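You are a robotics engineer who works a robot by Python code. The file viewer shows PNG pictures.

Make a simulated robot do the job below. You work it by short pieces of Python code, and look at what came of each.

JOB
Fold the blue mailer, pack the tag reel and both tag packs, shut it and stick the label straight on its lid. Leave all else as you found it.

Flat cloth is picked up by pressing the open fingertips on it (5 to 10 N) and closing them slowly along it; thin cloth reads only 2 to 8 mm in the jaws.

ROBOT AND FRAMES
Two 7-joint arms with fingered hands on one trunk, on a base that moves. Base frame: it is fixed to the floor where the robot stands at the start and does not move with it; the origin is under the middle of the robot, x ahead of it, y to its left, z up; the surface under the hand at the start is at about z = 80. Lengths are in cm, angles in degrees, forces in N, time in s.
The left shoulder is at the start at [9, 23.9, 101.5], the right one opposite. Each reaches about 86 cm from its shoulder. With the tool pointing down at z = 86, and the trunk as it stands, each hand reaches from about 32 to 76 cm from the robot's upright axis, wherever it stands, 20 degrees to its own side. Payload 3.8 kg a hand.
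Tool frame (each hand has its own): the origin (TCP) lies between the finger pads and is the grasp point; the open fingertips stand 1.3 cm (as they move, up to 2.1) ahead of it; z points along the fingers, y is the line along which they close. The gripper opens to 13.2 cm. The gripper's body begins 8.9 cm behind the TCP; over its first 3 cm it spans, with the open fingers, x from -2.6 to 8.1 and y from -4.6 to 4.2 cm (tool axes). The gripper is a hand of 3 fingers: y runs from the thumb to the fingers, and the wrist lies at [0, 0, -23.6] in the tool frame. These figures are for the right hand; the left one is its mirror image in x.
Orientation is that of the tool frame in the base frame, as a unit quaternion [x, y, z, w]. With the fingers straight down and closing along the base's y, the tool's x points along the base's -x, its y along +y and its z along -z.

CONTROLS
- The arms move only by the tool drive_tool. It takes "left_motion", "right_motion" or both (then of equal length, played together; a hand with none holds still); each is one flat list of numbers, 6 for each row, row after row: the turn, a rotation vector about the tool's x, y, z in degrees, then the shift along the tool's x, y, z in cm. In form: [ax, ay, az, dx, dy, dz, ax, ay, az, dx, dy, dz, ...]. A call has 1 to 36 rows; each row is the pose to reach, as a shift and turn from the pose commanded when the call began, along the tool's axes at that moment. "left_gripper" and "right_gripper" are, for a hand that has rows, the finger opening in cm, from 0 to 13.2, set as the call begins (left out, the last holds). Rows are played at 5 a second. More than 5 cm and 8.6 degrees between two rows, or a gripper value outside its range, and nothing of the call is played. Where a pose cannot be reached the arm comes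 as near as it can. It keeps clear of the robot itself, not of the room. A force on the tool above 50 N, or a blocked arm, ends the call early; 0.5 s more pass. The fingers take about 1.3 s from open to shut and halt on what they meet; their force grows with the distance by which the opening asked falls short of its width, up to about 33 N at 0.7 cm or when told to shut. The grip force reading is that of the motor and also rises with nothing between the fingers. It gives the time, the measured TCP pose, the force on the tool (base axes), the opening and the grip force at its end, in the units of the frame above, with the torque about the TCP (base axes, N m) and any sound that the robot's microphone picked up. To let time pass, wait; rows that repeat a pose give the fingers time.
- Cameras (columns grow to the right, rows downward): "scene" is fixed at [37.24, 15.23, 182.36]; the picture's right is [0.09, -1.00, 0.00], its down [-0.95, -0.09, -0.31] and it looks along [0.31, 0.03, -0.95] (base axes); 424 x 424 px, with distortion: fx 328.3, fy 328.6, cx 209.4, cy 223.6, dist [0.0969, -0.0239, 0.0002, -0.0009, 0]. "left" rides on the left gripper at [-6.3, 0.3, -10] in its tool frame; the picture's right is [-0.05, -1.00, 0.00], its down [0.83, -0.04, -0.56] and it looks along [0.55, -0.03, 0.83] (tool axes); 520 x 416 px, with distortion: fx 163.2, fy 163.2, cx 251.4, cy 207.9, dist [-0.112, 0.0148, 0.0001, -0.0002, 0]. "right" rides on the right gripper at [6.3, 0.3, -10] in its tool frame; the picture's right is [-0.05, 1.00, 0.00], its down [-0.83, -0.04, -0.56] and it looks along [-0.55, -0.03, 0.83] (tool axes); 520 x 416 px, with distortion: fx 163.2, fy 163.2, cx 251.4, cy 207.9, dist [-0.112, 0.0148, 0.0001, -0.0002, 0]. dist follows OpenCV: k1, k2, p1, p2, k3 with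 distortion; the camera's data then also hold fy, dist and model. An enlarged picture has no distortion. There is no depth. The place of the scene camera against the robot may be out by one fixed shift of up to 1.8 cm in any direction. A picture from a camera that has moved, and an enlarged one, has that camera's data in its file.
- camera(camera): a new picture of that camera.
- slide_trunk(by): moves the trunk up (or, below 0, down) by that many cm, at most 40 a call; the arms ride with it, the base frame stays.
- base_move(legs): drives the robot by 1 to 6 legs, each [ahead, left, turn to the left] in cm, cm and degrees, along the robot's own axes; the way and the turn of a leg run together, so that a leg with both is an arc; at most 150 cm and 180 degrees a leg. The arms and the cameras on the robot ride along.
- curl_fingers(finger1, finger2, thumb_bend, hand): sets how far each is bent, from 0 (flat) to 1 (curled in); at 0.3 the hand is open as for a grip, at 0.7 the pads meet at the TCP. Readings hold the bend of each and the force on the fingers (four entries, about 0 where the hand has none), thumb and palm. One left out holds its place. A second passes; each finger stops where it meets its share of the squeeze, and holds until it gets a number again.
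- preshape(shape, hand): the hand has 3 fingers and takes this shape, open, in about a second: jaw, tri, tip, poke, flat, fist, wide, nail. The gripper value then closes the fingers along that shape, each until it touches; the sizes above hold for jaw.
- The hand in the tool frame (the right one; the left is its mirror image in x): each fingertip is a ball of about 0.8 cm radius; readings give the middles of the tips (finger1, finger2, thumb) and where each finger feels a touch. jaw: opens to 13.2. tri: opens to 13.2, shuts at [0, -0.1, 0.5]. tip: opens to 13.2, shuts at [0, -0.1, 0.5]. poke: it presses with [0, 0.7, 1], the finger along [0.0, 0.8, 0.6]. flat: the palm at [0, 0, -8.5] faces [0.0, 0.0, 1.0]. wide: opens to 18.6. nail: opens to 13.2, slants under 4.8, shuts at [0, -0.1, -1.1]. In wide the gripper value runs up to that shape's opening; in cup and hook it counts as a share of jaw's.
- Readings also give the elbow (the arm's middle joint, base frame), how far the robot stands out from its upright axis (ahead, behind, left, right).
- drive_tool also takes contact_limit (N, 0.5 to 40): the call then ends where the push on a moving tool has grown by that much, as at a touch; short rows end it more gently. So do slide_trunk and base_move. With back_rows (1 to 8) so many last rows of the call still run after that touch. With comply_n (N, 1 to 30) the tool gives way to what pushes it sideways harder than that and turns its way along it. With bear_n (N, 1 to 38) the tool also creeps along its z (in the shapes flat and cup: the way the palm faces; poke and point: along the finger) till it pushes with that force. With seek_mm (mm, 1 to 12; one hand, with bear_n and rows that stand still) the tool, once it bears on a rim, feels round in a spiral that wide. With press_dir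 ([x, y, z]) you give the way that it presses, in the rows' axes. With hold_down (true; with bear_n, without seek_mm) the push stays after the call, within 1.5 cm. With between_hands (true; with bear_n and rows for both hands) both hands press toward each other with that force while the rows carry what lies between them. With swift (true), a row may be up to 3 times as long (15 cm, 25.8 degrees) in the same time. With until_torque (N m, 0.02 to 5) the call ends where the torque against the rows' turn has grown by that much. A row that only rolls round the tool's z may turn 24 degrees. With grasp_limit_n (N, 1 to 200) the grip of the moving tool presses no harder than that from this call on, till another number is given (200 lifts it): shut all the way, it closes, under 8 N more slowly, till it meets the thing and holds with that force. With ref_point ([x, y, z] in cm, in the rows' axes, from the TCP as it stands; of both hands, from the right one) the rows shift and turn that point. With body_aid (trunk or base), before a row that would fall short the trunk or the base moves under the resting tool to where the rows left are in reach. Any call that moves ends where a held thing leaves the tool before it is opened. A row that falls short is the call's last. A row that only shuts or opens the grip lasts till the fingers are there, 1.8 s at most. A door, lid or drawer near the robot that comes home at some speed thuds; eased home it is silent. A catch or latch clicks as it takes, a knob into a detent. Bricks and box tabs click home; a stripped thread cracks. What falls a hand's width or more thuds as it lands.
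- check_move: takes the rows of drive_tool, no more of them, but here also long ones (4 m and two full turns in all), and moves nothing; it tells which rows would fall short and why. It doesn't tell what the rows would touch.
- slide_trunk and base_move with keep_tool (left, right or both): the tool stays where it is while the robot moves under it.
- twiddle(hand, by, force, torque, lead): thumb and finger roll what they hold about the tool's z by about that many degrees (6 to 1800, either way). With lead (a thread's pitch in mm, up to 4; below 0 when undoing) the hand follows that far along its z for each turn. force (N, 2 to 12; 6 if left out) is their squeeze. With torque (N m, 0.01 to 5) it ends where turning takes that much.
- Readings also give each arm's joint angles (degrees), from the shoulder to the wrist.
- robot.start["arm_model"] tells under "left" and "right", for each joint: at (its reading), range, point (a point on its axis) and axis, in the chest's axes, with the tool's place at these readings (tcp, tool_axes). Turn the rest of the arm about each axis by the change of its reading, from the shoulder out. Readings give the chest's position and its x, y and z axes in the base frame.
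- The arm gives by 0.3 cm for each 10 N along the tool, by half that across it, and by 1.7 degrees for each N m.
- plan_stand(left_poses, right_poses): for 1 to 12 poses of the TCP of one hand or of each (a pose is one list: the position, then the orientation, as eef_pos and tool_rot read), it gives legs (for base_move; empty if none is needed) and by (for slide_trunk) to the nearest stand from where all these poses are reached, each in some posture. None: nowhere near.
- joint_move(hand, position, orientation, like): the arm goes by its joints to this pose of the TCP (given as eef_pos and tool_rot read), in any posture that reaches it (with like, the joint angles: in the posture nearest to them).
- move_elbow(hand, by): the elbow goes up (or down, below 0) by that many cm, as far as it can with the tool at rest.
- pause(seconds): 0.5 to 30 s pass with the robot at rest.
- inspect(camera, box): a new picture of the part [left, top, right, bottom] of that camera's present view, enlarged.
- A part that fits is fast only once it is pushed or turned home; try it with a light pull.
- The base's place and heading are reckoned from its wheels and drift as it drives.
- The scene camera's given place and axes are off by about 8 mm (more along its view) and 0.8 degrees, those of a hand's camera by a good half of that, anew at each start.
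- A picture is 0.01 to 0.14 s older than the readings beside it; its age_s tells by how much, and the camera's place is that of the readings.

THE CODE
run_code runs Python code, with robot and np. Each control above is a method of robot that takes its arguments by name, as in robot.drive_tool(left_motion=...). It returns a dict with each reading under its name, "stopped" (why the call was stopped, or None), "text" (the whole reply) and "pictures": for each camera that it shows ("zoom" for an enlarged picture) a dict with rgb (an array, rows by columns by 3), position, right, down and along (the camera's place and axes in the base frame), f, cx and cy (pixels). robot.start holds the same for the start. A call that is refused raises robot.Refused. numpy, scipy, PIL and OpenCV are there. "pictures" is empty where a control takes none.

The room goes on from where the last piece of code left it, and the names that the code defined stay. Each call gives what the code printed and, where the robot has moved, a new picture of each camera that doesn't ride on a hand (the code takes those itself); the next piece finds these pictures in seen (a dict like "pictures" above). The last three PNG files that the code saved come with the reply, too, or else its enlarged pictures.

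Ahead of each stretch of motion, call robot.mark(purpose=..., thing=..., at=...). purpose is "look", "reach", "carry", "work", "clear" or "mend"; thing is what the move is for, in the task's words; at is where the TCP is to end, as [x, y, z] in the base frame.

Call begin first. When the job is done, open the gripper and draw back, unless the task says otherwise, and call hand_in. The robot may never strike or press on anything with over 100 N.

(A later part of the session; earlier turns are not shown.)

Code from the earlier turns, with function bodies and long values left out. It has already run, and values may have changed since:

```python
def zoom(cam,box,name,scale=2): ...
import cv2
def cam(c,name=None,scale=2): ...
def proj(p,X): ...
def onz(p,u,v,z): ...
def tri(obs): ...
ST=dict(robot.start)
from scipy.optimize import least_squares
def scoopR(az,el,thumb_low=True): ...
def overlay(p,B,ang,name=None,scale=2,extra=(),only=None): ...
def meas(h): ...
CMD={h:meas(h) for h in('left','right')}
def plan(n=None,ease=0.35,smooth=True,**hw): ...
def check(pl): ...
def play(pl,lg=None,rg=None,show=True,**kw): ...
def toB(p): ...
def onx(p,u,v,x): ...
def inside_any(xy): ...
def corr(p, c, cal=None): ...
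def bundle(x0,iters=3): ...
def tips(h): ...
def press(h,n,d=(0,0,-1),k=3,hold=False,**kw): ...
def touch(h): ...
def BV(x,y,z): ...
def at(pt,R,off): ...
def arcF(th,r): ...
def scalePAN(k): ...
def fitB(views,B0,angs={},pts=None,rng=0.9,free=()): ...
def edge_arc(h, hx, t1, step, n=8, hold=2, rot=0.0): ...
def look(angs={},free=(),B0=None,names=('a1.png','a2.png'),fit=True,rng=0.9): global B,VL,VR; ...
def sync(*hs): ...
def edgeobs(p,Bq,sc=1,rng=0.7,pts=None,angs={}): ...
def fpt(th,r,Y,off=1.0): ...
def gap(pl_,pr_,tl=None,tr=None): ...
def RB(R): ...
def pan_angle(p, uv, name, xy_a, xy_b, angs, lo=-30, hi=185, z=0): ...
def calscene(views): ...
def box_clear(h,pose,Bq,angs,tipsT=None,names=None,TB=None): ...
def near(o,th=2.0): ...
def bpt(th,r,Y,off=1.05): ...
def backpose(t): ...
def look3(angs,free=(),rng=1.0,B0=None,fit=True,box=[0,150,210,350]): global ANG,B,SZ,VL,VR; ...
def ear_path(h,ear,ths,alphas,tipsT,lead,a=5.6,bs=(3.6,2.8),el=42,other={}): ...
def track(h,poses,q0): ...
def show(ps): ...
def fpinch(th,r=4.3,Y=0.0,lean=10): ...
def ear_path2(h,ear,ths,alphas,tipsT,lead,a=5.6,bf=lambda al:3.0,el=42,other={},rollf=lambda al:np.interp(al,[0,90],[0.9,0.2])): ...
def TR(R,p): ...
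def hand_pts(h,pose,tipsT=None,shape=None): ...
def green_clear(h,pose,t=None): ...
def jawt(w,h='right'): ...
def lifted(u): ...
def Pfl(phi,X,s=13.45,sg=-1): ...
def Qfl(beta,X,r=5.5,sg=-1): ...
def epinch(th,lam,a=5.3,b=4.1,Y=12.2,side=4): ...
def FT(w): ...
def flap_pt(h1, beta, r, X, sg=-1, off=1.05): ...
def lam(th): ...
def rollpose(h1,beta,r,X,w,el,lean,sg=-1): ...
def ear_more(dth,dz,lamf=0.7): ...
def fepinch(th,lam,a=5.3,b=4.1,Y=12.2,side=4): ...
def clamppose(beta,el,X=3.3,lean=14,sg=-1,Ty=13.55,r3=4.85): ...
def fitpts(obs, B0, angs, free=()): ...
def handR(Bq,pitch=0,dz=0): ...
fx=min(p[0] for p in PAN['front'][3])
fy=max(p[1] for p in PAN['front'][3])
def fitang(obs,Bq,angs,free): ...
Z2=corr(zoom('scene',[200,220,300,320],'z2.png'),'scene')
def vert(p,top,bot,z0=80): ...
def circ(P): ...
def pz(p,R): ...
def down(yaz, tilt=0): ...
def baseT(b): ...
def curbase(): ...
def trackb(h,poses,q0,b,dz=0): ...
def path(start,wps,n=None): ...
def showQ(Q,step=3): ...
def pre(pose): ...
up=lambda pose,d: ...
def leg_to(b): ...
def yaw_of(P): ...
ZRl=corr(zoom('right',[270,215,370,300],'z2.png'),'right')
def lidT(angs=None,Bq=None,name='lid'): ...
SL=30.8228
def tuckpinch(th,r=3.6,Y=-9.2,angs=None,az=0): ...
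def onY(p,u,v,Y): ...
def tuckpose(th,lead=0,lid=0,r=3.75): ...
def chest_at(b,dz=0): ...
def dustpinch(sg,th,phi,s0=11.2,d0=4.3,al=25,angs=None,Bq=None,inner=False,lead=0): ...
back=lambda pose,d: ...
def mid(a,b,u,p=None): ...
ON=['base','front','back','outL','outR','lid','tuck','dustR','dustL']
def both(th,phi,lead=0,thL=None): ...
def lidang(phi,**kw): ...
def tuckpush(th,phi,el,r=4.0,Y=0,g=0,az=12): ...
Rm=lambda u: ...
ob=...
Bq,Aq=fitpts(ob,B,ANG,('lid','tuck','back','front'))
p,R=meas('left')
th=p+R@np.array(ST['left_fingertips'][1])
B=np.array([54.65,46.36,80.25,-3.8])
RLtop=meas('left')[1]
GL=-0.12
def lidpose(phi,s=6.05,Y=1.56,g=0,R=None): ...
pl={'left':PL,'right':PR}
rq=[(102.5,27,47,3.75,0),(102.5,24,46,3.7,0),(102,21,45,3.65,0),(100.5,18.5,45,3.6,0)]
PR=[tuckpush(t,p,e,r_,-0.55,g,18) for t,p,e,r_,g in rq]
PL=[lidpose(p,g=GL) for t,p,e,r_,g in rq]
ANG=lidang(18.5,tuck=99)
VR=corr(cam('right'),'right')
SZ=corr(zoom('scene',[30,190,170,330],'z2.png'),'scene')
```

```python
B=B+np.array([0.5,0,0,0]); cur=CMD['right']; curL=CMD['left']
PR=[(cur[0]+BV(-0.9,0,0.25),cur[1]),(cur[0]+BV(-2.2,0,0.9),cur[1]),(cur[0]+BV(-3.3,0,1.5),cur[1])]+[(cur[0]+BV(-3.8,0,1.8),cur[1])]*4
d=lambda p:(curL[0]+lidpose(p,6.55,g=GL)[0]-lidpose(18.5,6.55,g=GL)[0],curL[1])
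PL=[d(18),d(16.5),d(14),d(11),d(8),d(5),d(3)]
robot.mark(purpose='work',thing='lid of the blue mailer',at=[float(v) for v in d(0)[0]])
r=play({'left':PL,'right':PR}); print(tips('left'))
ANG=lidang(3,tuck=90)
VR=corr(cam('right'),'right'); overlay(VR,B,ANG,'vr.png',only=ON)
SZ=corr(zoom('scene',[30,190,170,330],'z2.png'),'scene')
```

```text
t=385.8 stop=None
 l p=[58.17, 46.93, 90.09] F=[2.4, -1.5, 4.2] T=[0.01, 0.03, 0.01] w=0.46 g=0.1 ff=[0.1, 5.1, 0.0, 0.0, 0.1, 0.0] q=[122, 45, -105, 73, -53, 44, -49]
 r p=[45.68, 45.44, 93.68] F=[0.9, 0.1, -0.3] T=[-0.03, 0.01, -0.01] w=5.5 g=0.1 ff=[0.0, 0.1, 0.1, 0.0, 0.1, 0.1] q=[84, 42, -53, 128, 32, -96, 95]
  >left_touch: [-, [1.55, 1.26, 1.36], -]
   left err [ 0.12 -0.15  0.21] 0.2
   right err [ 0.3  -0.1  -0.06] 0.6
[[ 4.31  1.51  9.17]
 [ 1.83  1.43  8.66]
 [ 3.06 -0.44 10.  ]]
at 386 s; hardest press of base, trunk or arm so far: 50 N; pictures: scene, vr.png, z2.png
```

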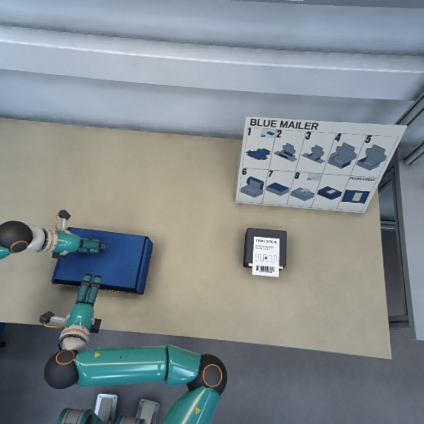

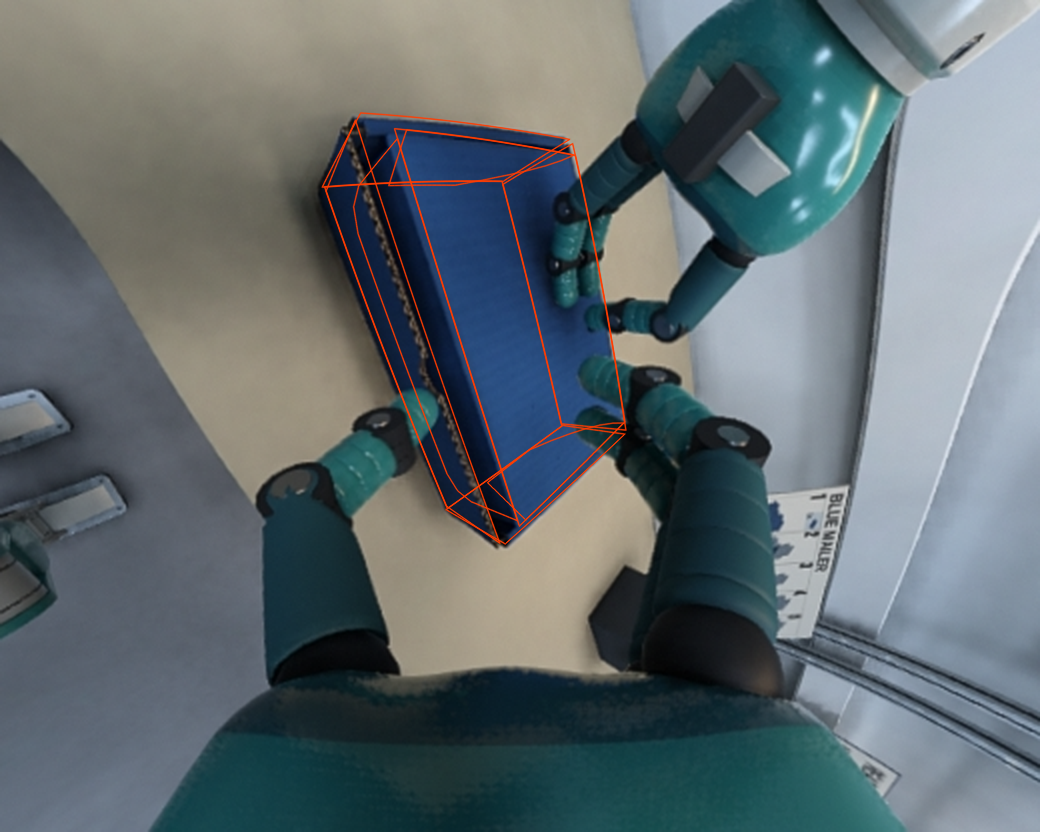

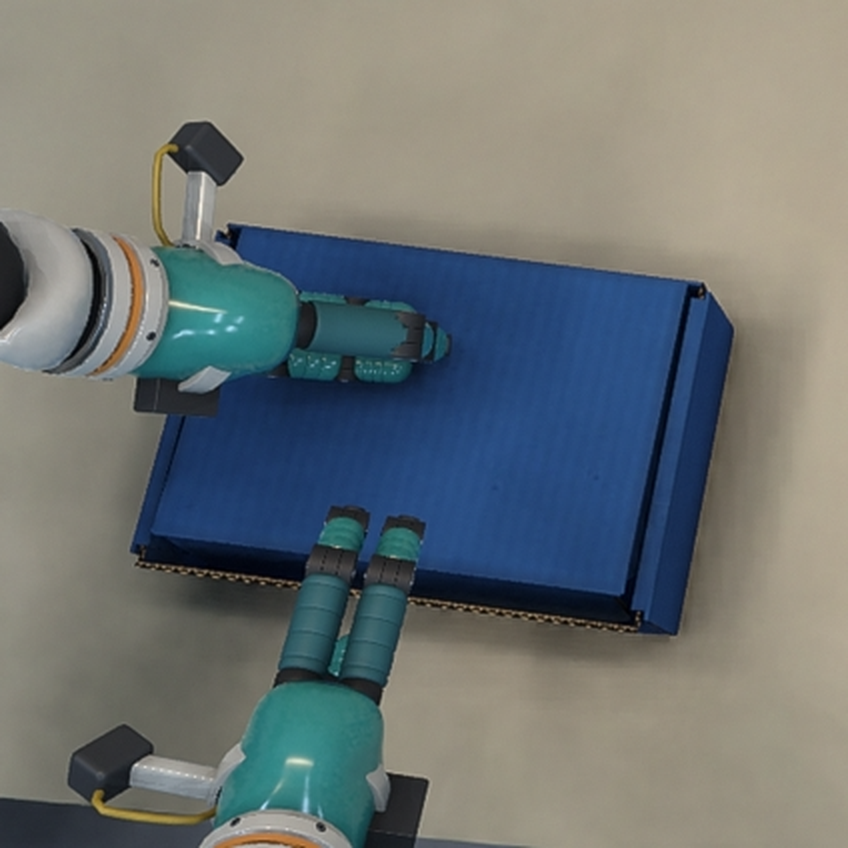

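```python
r=press('left',14,k=4); print(tips('left'))
VR=corr(cam('right'),'right'); overlay(VR,B,lidang(0,tuck=88),'vr.png',only=ON)
ZR=corr(zoom('right',[145,45,335,285],'z1.png'),'right')
SZ=corr(zoom('scene',[30,190,170,330],'z2.png'),'scene')
```

```text
t=387.1 stop=None
 l p=[58.05, 47.28, 89.44] F=[0.5, 2.7, 10.1] T=[0.16, 0.14, -0.04] w=0.52 g=0.1 ff=[0.0, 10.7, 0.0, 0.0, 0.0, 0.0] q=[122, 45, -105, 73, -53, 43, -49]
 r p=[45.64, 45.47, 93.67] F=[0.1, 0.1, 0.3] T=[-0.01, -0.01, 0.02] w=5.5 g=0.1 ff=[0.0, 0.0, 0.0, 0.0, 0.1, 0.1] q=[84, 42, -53, 128, 32, -96, 95]
  >left_touch: [-, [1.67, 1.48, 0.97], -]
[[ 4.17  1.86  8.52]
 [ 1.85  1.68  8.18]
 [ 2.92 -0.1   9.35]]
at 387 s; hardest press of base, trunk or arm so far: 50 N; pictures: scene, vr.png, z1.png, z2.png
```

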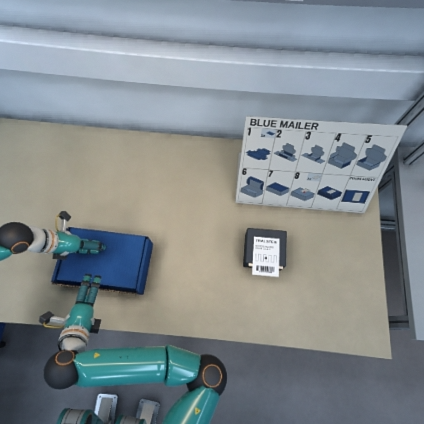

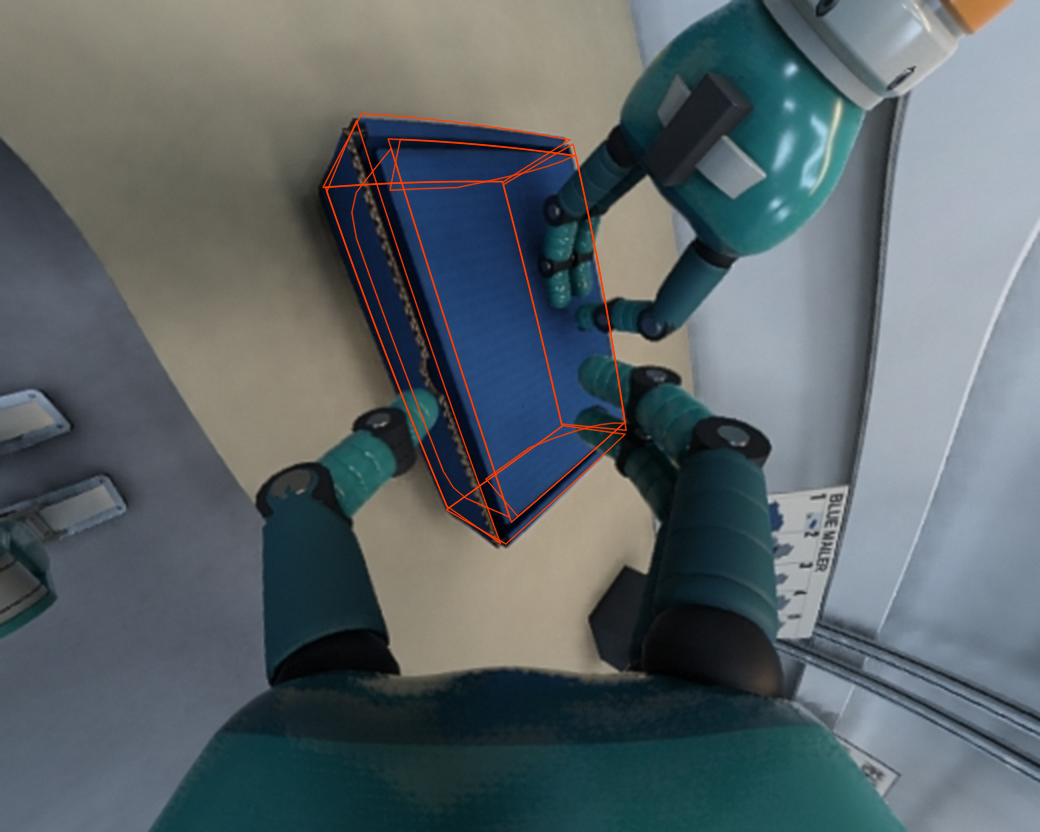

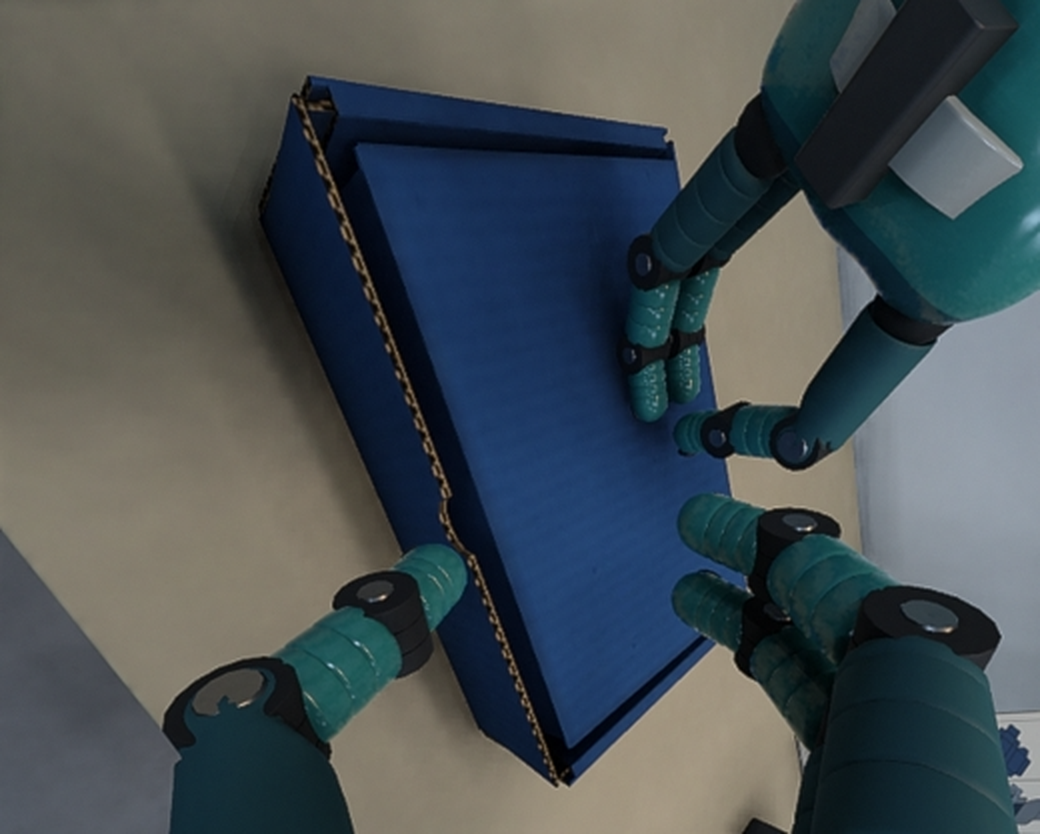

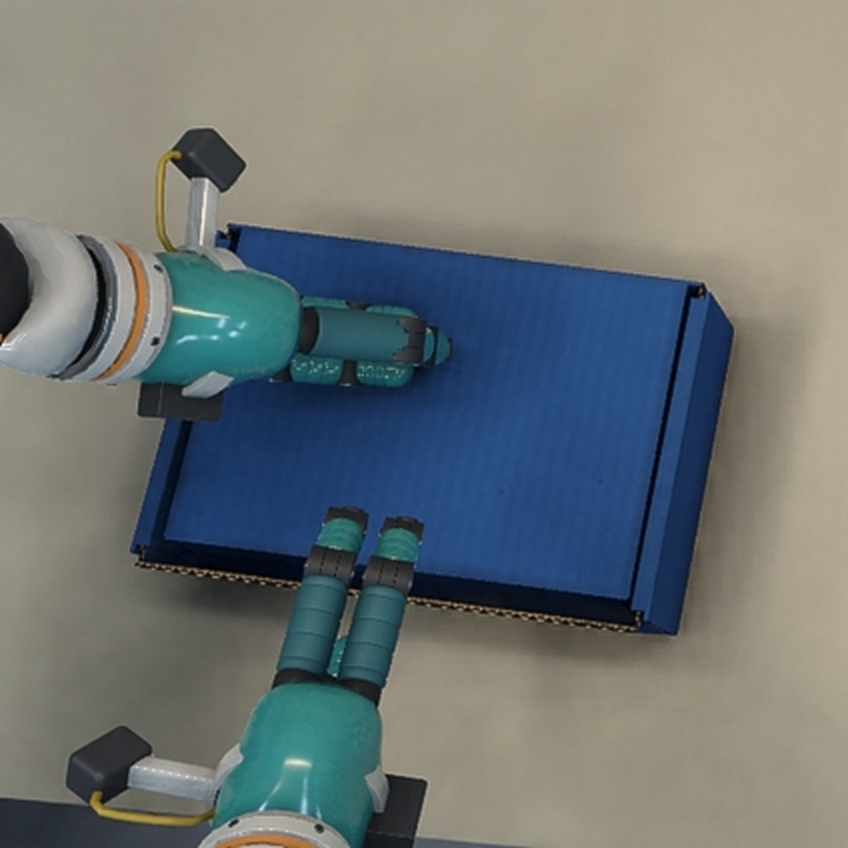

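```python
ZS=corr(zoom('scene',[235,220,299,284],'z1.png'),'scene')
ZLl=corr(zoom('left',[350,100,440,190],'z2.png'),'left')
for nm,a,b in [('nearL',(229,261),(444,463)),('nearR',(154,596),(666,483)),('chip',(540,456),(561,325))]:
    print(nm,tri([(ZRl,a[0]/2,a[1]/2),(Z2,b[0]/2,b[1]/2)]))
zoom('scene',[235,110,410,220],'z3.png')
```

```text
nearL (array([54.29,  2.37, 87.39]), [0.07935609777882424, 0.07935609777882867])
nearR (array([54.27, -5.21, 87.42]), [0.08437877194250912, 0.08437877194251778])
chip (array([59.41, -1.41, 87.51]), [0.08437481188150414, 0.0843748118815018])
at 387 s; hardest press of base, trunk or arm so far: 50 N; pictures: z1.png, z2.png, z3.png
```

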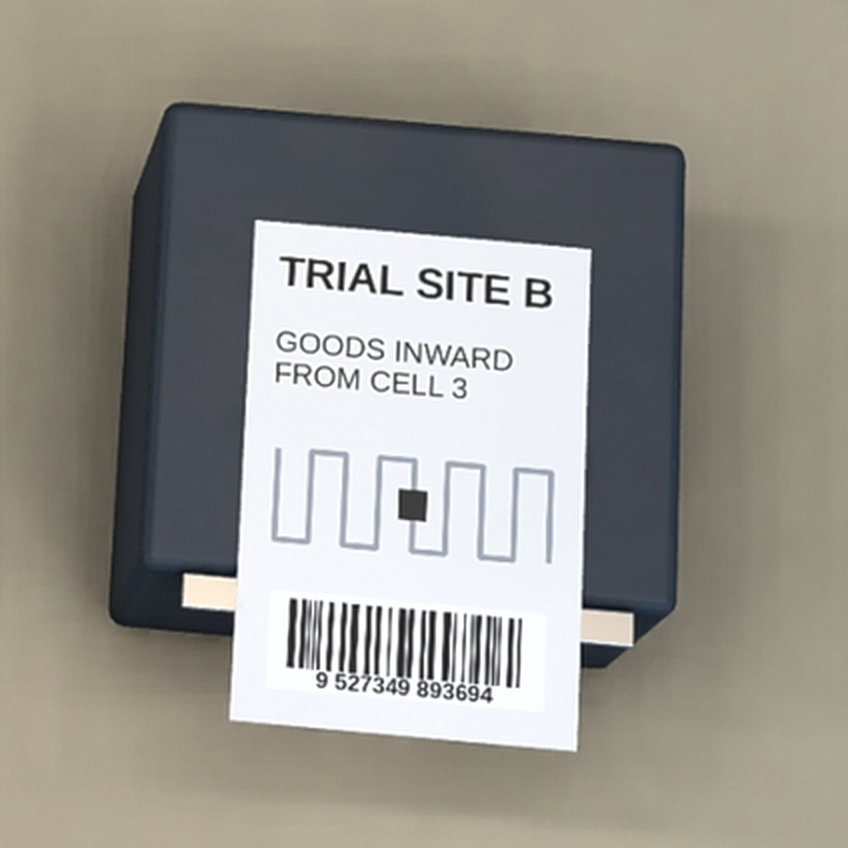

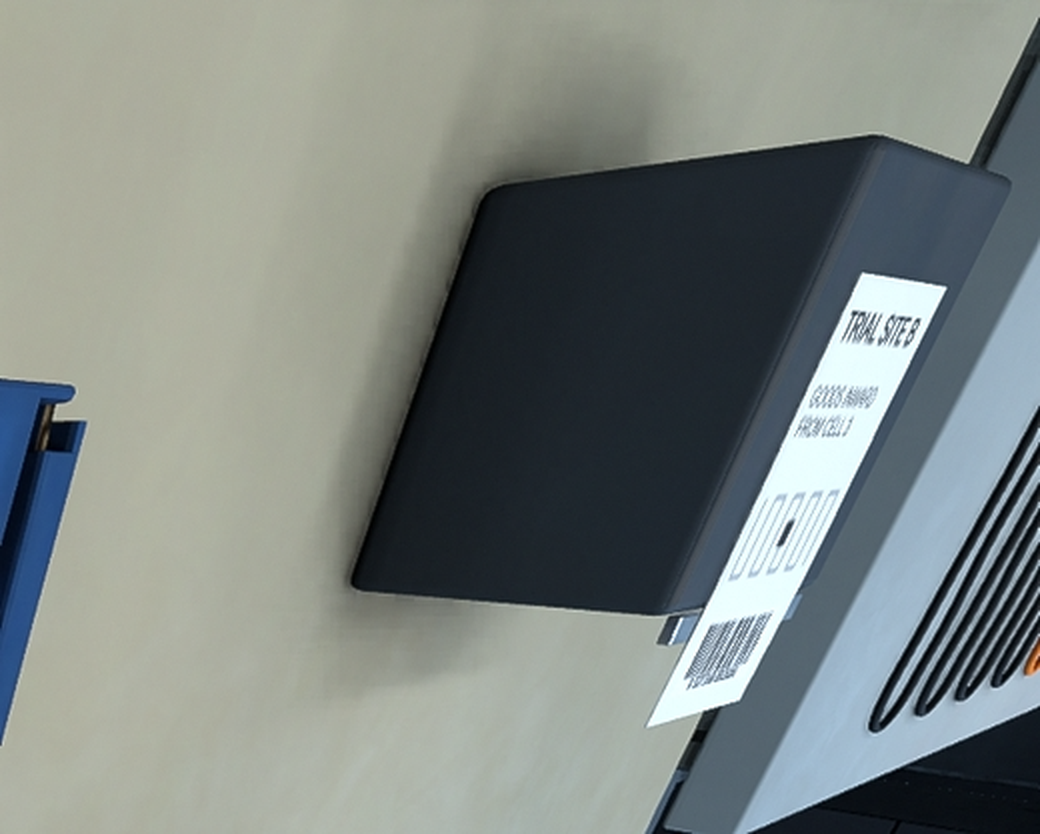

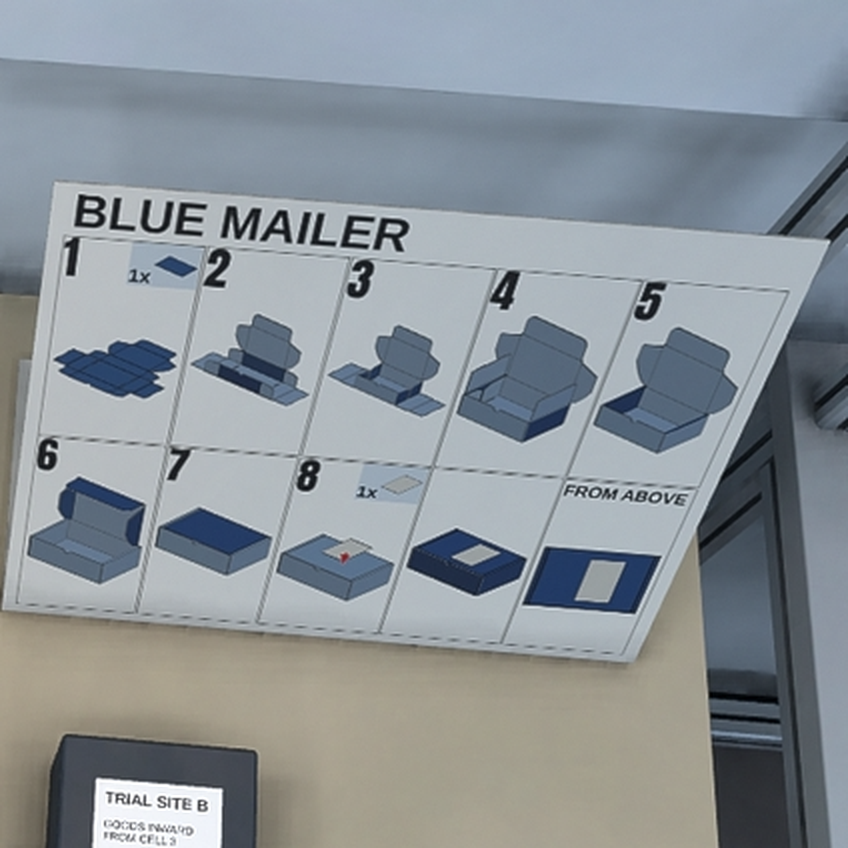

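```python
zoom('scene',[335,165,385,205],'z1.png'); zoom('scene',[285,160,350,205],'z2.png')
C=[(255,220),(592,249),(576,751),(230,720)]; CL=[(862,272),(946,286),(741,702),(646,728)]
LB=np.array([tri([(ZS,a[0]/2,a[1]/2),(ZLl,b[0]/2,b[1]/2)])[0] for a,b in zip(C,CL)]); print(LB,np.linalg.norm(np.roll(LB,-1,0)-LB,axis=1))
print('bar',[onz(ZS,u/2,v/2,87.4) for u,v in [(182,607),(632,646),(184,573)]],'stand front',onz(ZS,150/2,568/2,87.4),onz(ZLl,355/2,588/2,80))
```

```text
[[65.52  2.38 87.79]
 [65.51 -5.24 87.77]
 [54.14 -5.14 87.81]
 [54.19  2.39 87.73]] [ 7.62 11.37  7.53 11.33]
bar [array([56.62,  3.53, 87.4 ]), array([56.61, -6.39, 87.4 ]), array([57.38,  3.53, 87.4 ])] stand front [57.43  4.28 87.4 ] [57.35  2.82 80.  ]
at 387 s; hardest press of base, trunk or arm so far: 50 N; pictures: z1.png, z2.png
```

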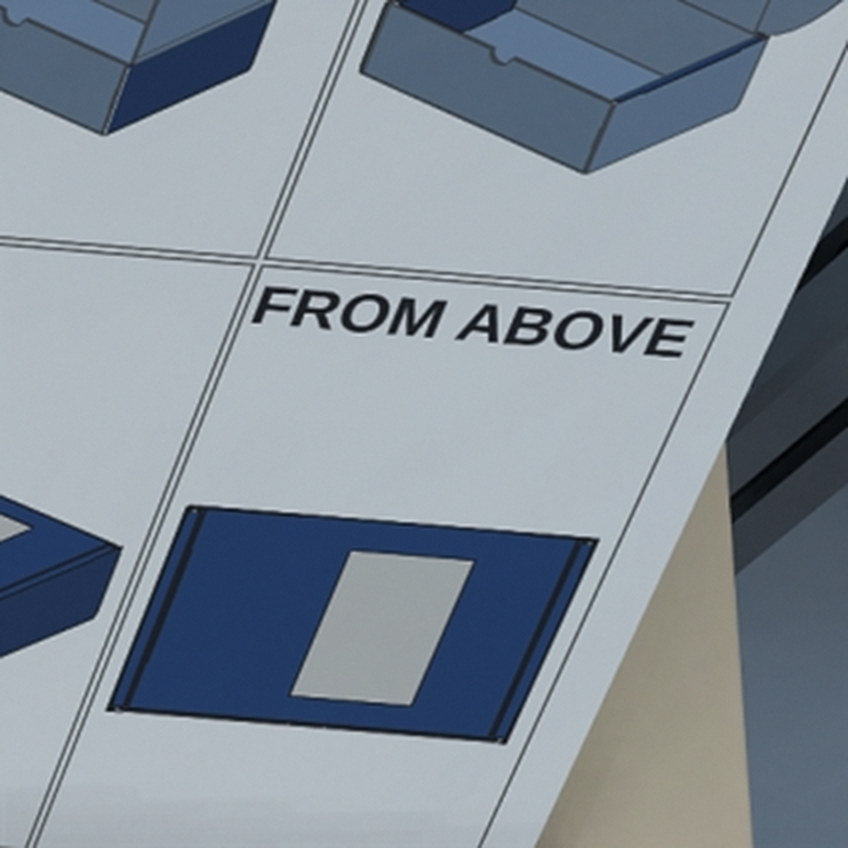

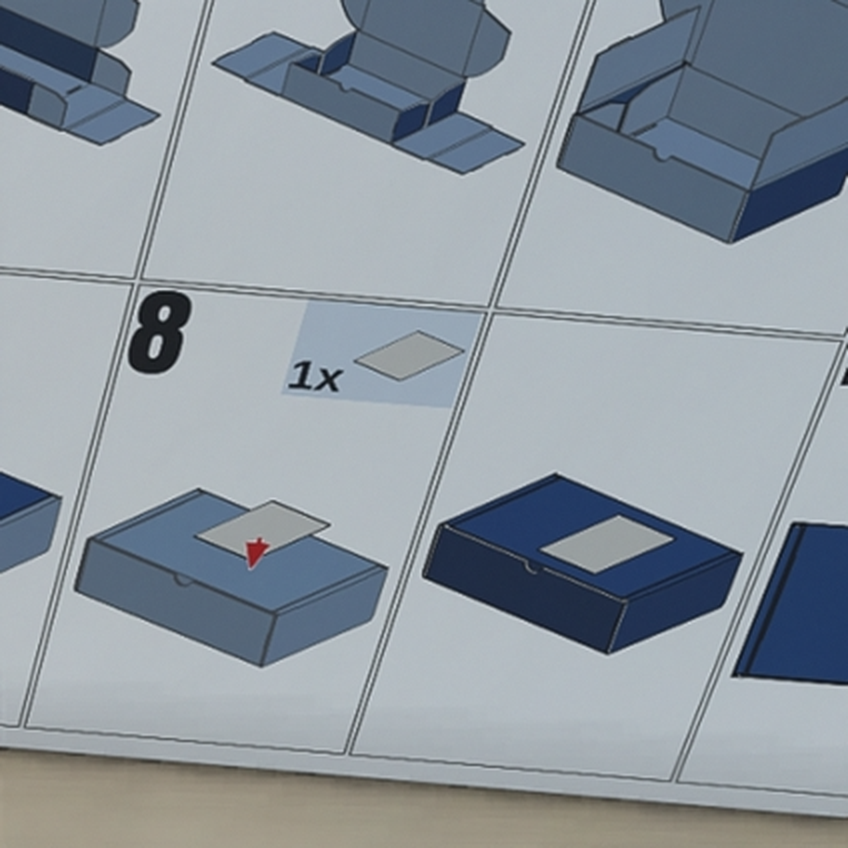

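```python
Hh=cv2.getPerspectiveTransform(np.float32([(188,505),(599,539),(506,744),(108,710)]),np.float32([(8.03,12.44),(8.03,-12.44),(-8.03,-12.44),(-8.03,12.44)]))
L=cv2.perspectiveTransform(np.float32([[(349,549),(475,560),(412,706),(290,695)]]),Hh)[0]; print(L,L.mean(0),np.linalg.norm(np.roll(L,-1,0)-L,axis=1))
```

```text
[[ 5.77  1.91]
 [ 5.73 -5.76]
 [-5.71 -5.8 ]
 [-5.66  1.8 ]] [ 0.03 -1.96] [ 7.67 11.43  7.6  11.43]
at 387 s; hardest press of base, trunk or arm so far: 50 N; pictures: none, as the robot has not moved
```

```python
sync(); curL=meas('left'); CMD['left']=up(curL,-0.3)
def horiz(az,el): return scoopR(az,el,True)
Rlab=horiz(0.2,4); labp=at([55.35,-1.4,87.75],Rlab,[0,0,0.45]); preL=back(labp,5.0)
cur=CMD['right']; Rm=lambda u:mid(cur,labp,u)[1]
wr=[(np.array([44.3,36,93]),Rm(0.25)),(np.array([44,16,90.5]),Rm(0.7)),(np.array([46,2,88.6]),Rm(0.95)),preL]
PR=plan(ease=0.5,right=wr)['right']; n=len(PR)
PL=[up(curL,min(2.0,0.1+0.4*i)) for i in range(n)]
pl={'left':PL,'right':PR}; check(pl)
print([near(box_clear('right',a,B,lidang(0,tuck=88),jawt(5.5)),2.5) for a in PR])
showQ(trackb('right',PR+[labp],ST['right_joint angles'],curbase()),3)
```

```text
check: 13 rows; every row is in reach
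left fingertips at the last pose, as now bent (base frame): [[59.3, 47.7, 90.5], [56.9, 47.6, 90.2], [58.0, 45.8, 91.4]]
right fingertips at the last pose, as now bent (base frame): [[50.5, -0.1, 91.5], [50.5, -2.5, 91.4], [49.9, -1.3, 84.3]]
[{}, {}, {}, {}, {}, {}, {}, {}, {}, {}, {'table': (2.1, 32)}, {'table': (1.7, 32)}, {'table': (1.4, 32)}]
0 [ 82  46 -54 132  30 -96  95] 0.01 [ 27.  11. 101.]
3 [ 70  66 -54 143  16 -84  94] 0.02 [ 19.   1. 102.]
6 [ 45  91 -49 141 -13 -58 107] 0.05 [  7.  -6. 109.]
9 [ 30 100 -49 122 -50 -47 142] 0.05 [  3.  -6. 113.]
12 [ 33  93 -49 102 -66 -40 156] 0.02 [  4.  -6. 109.]
13 [ 41  86 -49  93 -66 -32 154] 0.02 [  7.  -6. 106.]
at 387 s; hardest press of base, trunk or arm so far: 50 N; pictures: scene
```

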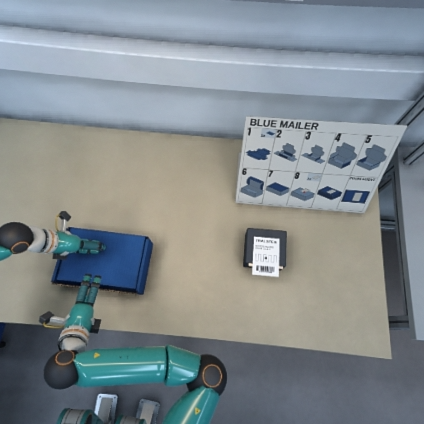

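```python
wr=[(np.array([45.2,36,93.3]),Rm(0.22)),(np.array([46.8,17,91]),Rm(0.65)),(np.array([48,3,88.8]),Rm(0.95)),preL]
PR=plan(ease=0.5,right=wr)['right']; n=len(PR); PL=[up(curL,min(2.0,0.1+0.4*i)) for i in range(n)]
print([near(box_clear('right',a,B,lidang(0,tuck=88),jawt(3)),1.5) for a in PR])
robot.mark(purpose='reach',thing='label',at=[float(v) for v in labp[0]])
r=play({'left':PL,'right':PR},rg=2.6); print(ST['right_elbow'],tips('left'))
VR=corr(cam('right','vr.png'),'right'); VL=corr(cam('left'),'left'); overlay(VL,B,lidang(0,tuck=88),'vl.png',only=ON)
SZ=corr(zoom('scene',[30,190,170,330],'z2.png'),'scene')
```

```text
[{}, {}, {}, {}, {}, {}, {}, {}, {}, {}, {}, {}, {}]
t=390.2 stop=None
 l p=[57.95, 46.98, 91.14] F=[-0.7, 0.5, 0.8] T=[0.02, 0.01, 0.01] w=0.48 g=0.1 ff=[0.0, 0.1, 0.1, 0.0, 0.0, 0.0] q=[123, 46, -104, 74, -53, 45, -48]
 r p=[49.91, -1.16, 88.01] F=[0.0, 0.3, -1.2] T=[0.03, 0.0, 0.0] w=2.5 g=0.0 ff=[0.0, 0.0, 0.1, 0.0, 0.1, 0.0] q=[28, 91, -41, 102, -67, -37, 155]
   left err [-0.1 -0.3 -0.3] 0.1
   right err [-0.    0.26 -0.12] 0.5
[3.35, -6.46, 107.97] [[ 4.09  1.55 10.22]
 [ 1.67  1.38  9.79]
 [ 2.84 -0.4  11.05]]
at 390 s; hardest press of base, trunk or arm so far: 50 N; pictures: scene, vr.png, vl.png, z2.png
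```

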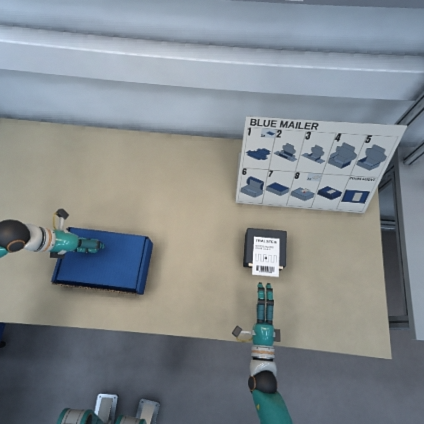

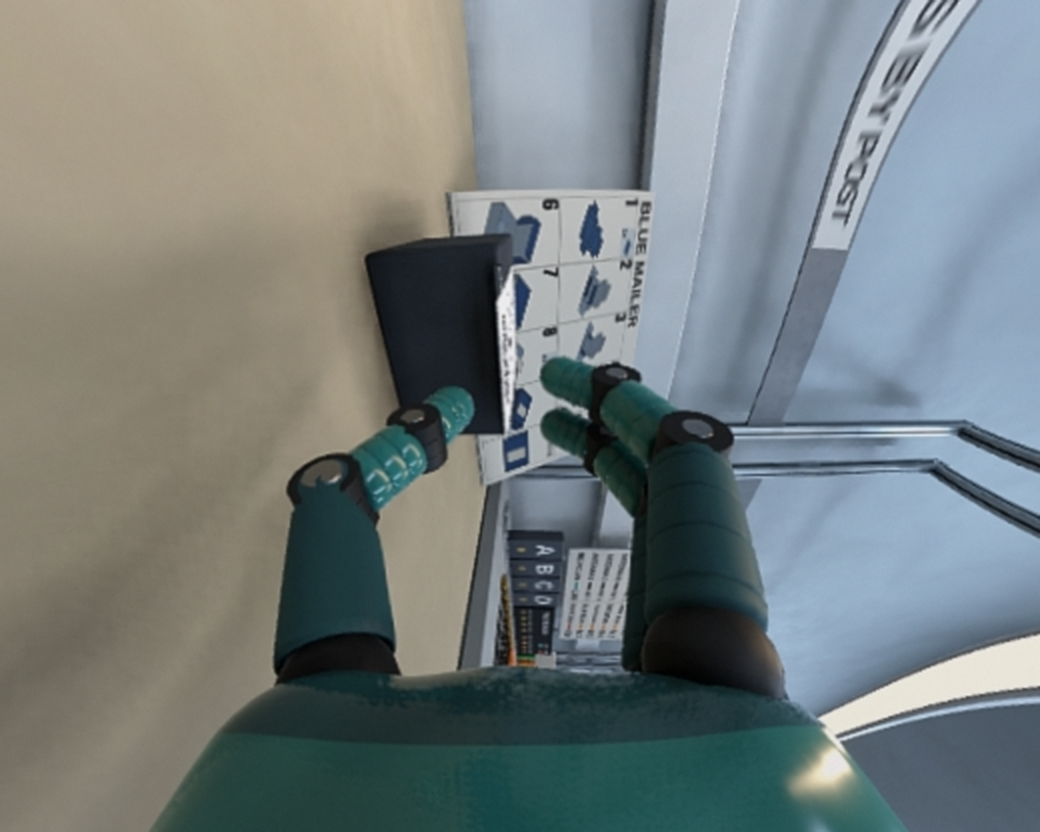

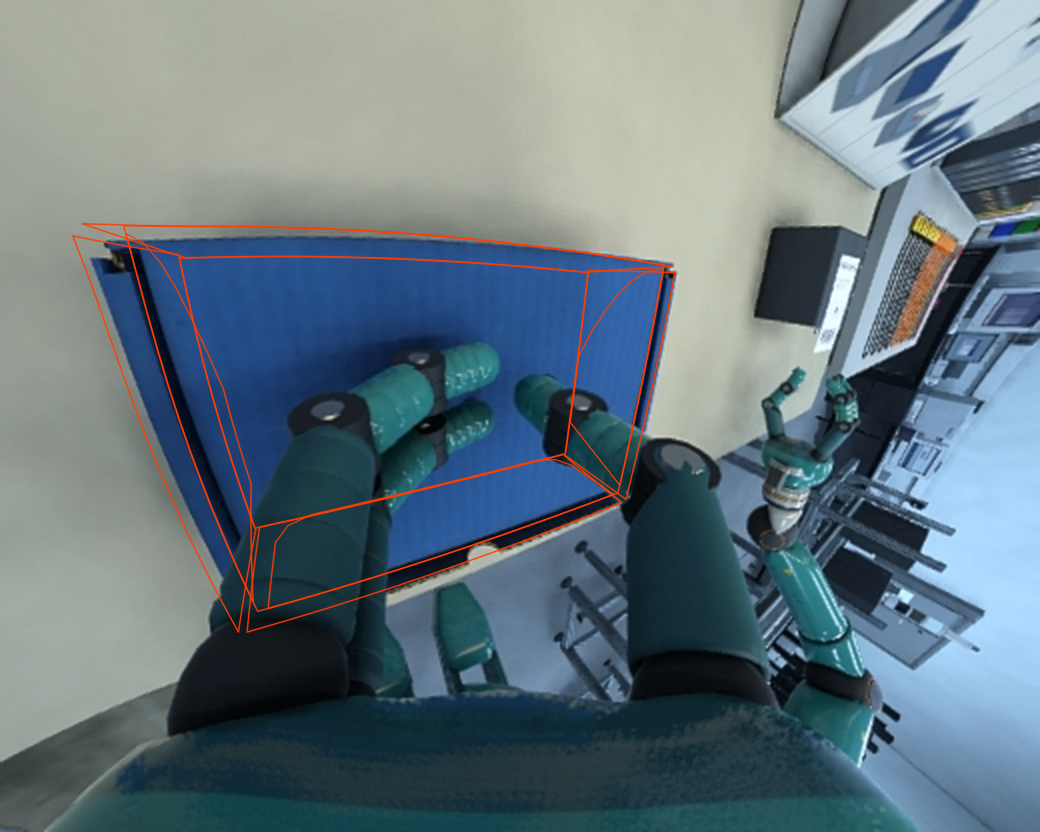

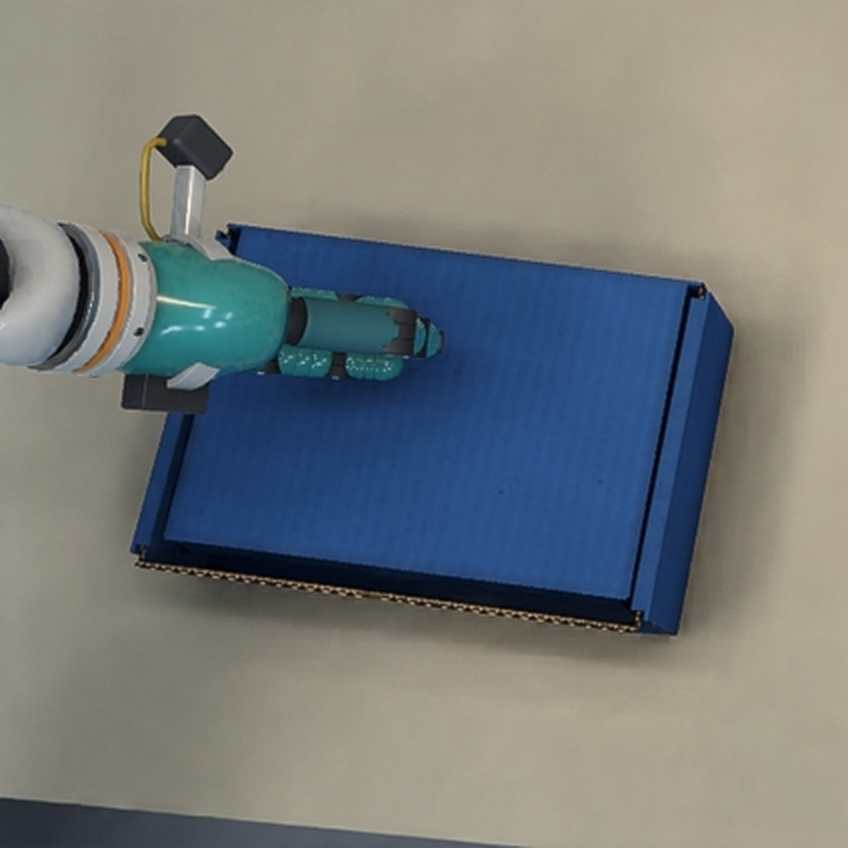

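```python
ZR=corr(zoom('right',[215,110,295,230],'z1.png'),'right'); print(proj(ZR,LB)*2)
pR,RR=meas('right'); print(proj(ZR,[pR+RR@np.array(t) for t in ST['right_fingertips']])*2)
ZS=corr(zoom('scene',[225,235,305,315],'z2.png'),'scene'); print(proj(ZS,[pR+RR@np.array(t) for t in ST['right_fingertips']])*2, proj(ZS,LB)*2)
```

```text
[[532.04 144.54]
 [543.76 476.2 ]
 [516.25 733.09]
 [481.84 257.95]]
[[674.18 538.75]
 [667.23 716.61]
 [303.23 649.78]]
[[381.83 551.3 ]
 [473.63 558.43]
 [401.45 586.03]] [[310.08  17.35]
 [580.58  40.69]
 [567.89 443.2 ]
 [290.35 417.75]]
at 390 s; hardest press of base, trunk or arm so far: 50 N; pictures: z1.png, z2.png
```

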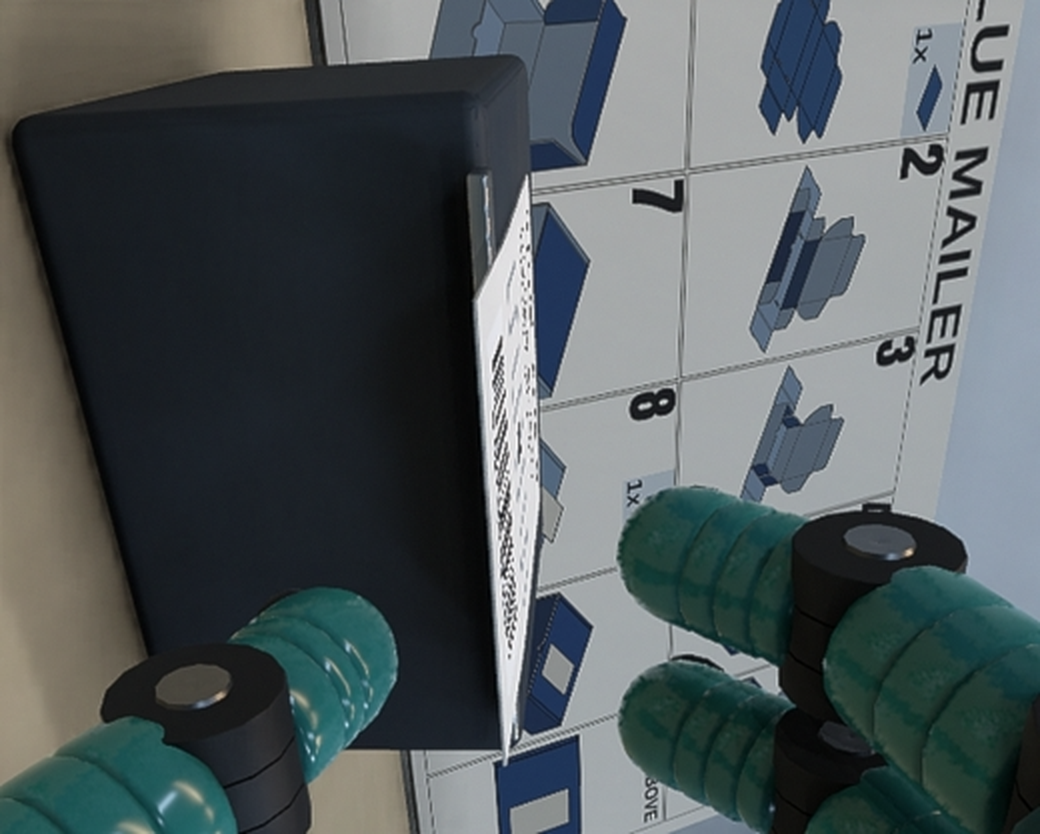

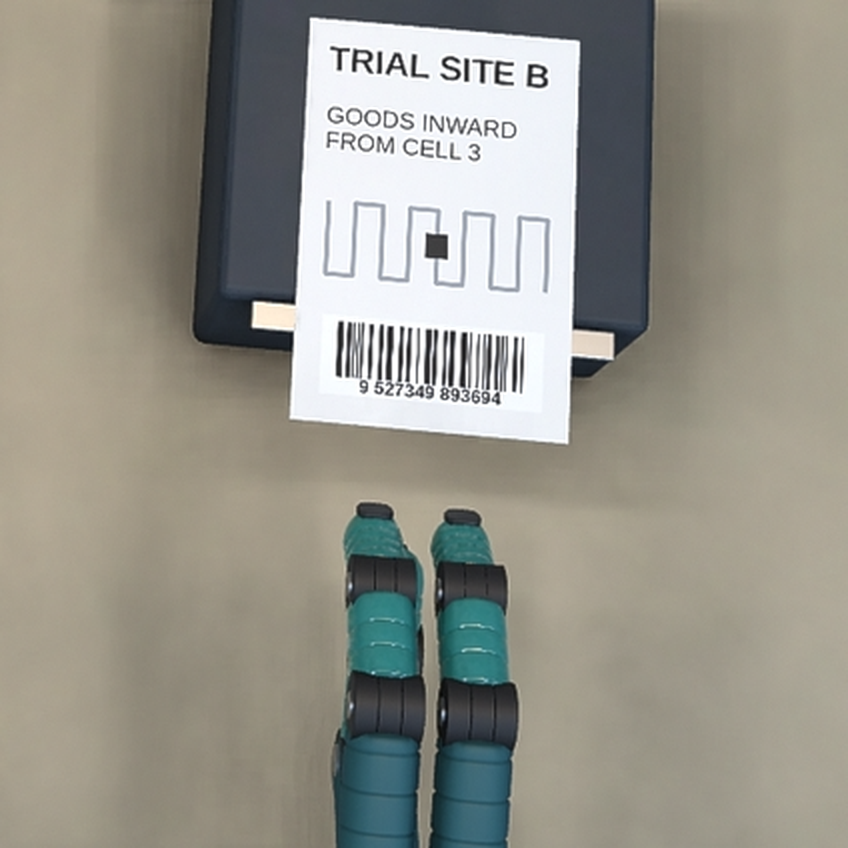

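```python
ob=np.array([(529,175),(505,763),(474,298)])/2
s=least_squares(lambda d:np.r_[(proj(ZR,LB[[0,2,3]]+d)-ob).ravel(),3*(d[:2]-[-0.3,-0.3])],[0,0,0]); print(s.x,s.fun); L2=LB+s.x
ne=L2[2:].mean(0); print(ne)
sync('right'); Rlab=horiz(0.0,3); labp=at([ne[0]+1.3,ne[1],ne[2]],Rlab,[0,0,0.45]); print(labp[0])
r=play(plan(n=4,ease=0.8,right=[labp]),rg=1.6)
ZR=corr(zoom('right',[215,130,295,250],'z1.png'),'right')
```

```text
[-0.15 -0.5  -0.14] [-1.4  -1.97  1.91 -0.31 -0.66  1.4   0.45 -0.59]
[54.02 -1.87 87.63]
[54.87 -1.87 87.66]
t=392.1 stop=None
 l p=[57.95, 46.98, 91.1] F=[0.2, 0.6, 0.7] T=[0.0, 0.0, -0.01] w=0.48 g=0.1 ff=[0.0, 0.1, 0.1, 0.1, 0.0, 0.0] q=[123, 46, -104, 74, -53, 45, -48]
 r p=[54.77, -2.14, 87.47] F=[-0.9, 0.0, -0.6] T=[-0.02, 0.01, 0.0] w=1.69 g=0.0 ff=[0.0, 0.1, 0.1, 0.0, 0.0, 0.1] q=[35, 83, -41, 92, -69, -30, 153]
   right err [-0.1  -0.27 -0.19] 0.4
at 392 s; hardest press of base, trunk or arm so far: 50 N; pictures: scene, z1.png
```

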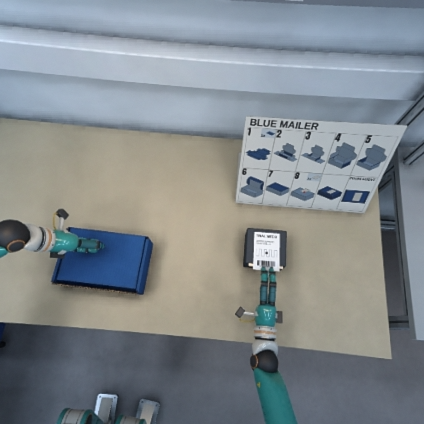

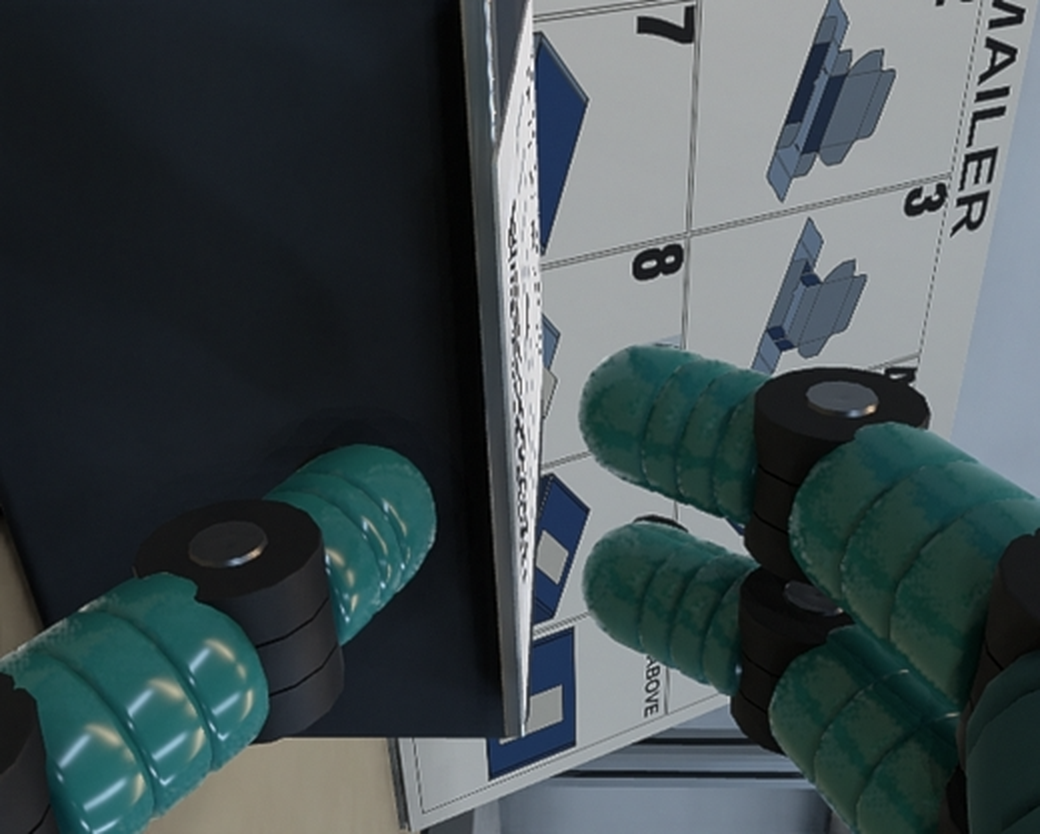

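```python
sync('right'); cur=CMD['right']
r=play({'right':[cur]*4},rg=0,grasp_limit_n=20); print(ST['right_fingertips'])
ZR=corr(zoom('right',[215,130,295,250],'z1.png'),'right'); ZS=corr(zoom('scene',[225,215,305,295],'z2.png'),'scene')
```

```text
t=394.0 stop=None
 l p=[57.92, 46.98, 91.11] F=[-0.6, -0.2, -0.7] T=[0.01, -0.04, -0.01] w=0.48 g=0.0 ff=[0.0, 0.1, 0.0, 0.1, 0.0, 0.0] q=[123, 46, -104, 74, -53, 45, -48]
 r p=[54.67, -2.23, 87.61] F=[-4.2, -1.4, 0.4] T=[0.01, -0.01, -0.02] w=0.0 g=4.5 ff=[0.0, 0.0, 0.0, 0.1, 0.0, 0.1] q=[35, 83, -41, 92, -69, -30, 153]
   right err [-0.1  -0.09  0.14] 0.2
[[1.19, 0.48, 0.41], [-1.27, 0.45, 0.38], [-0.02, -0.34, 0.21]]
at 394 s; hardest press of base, trunk or arm so far: 50 N; pictures: scene, z1.png, z2.png
```

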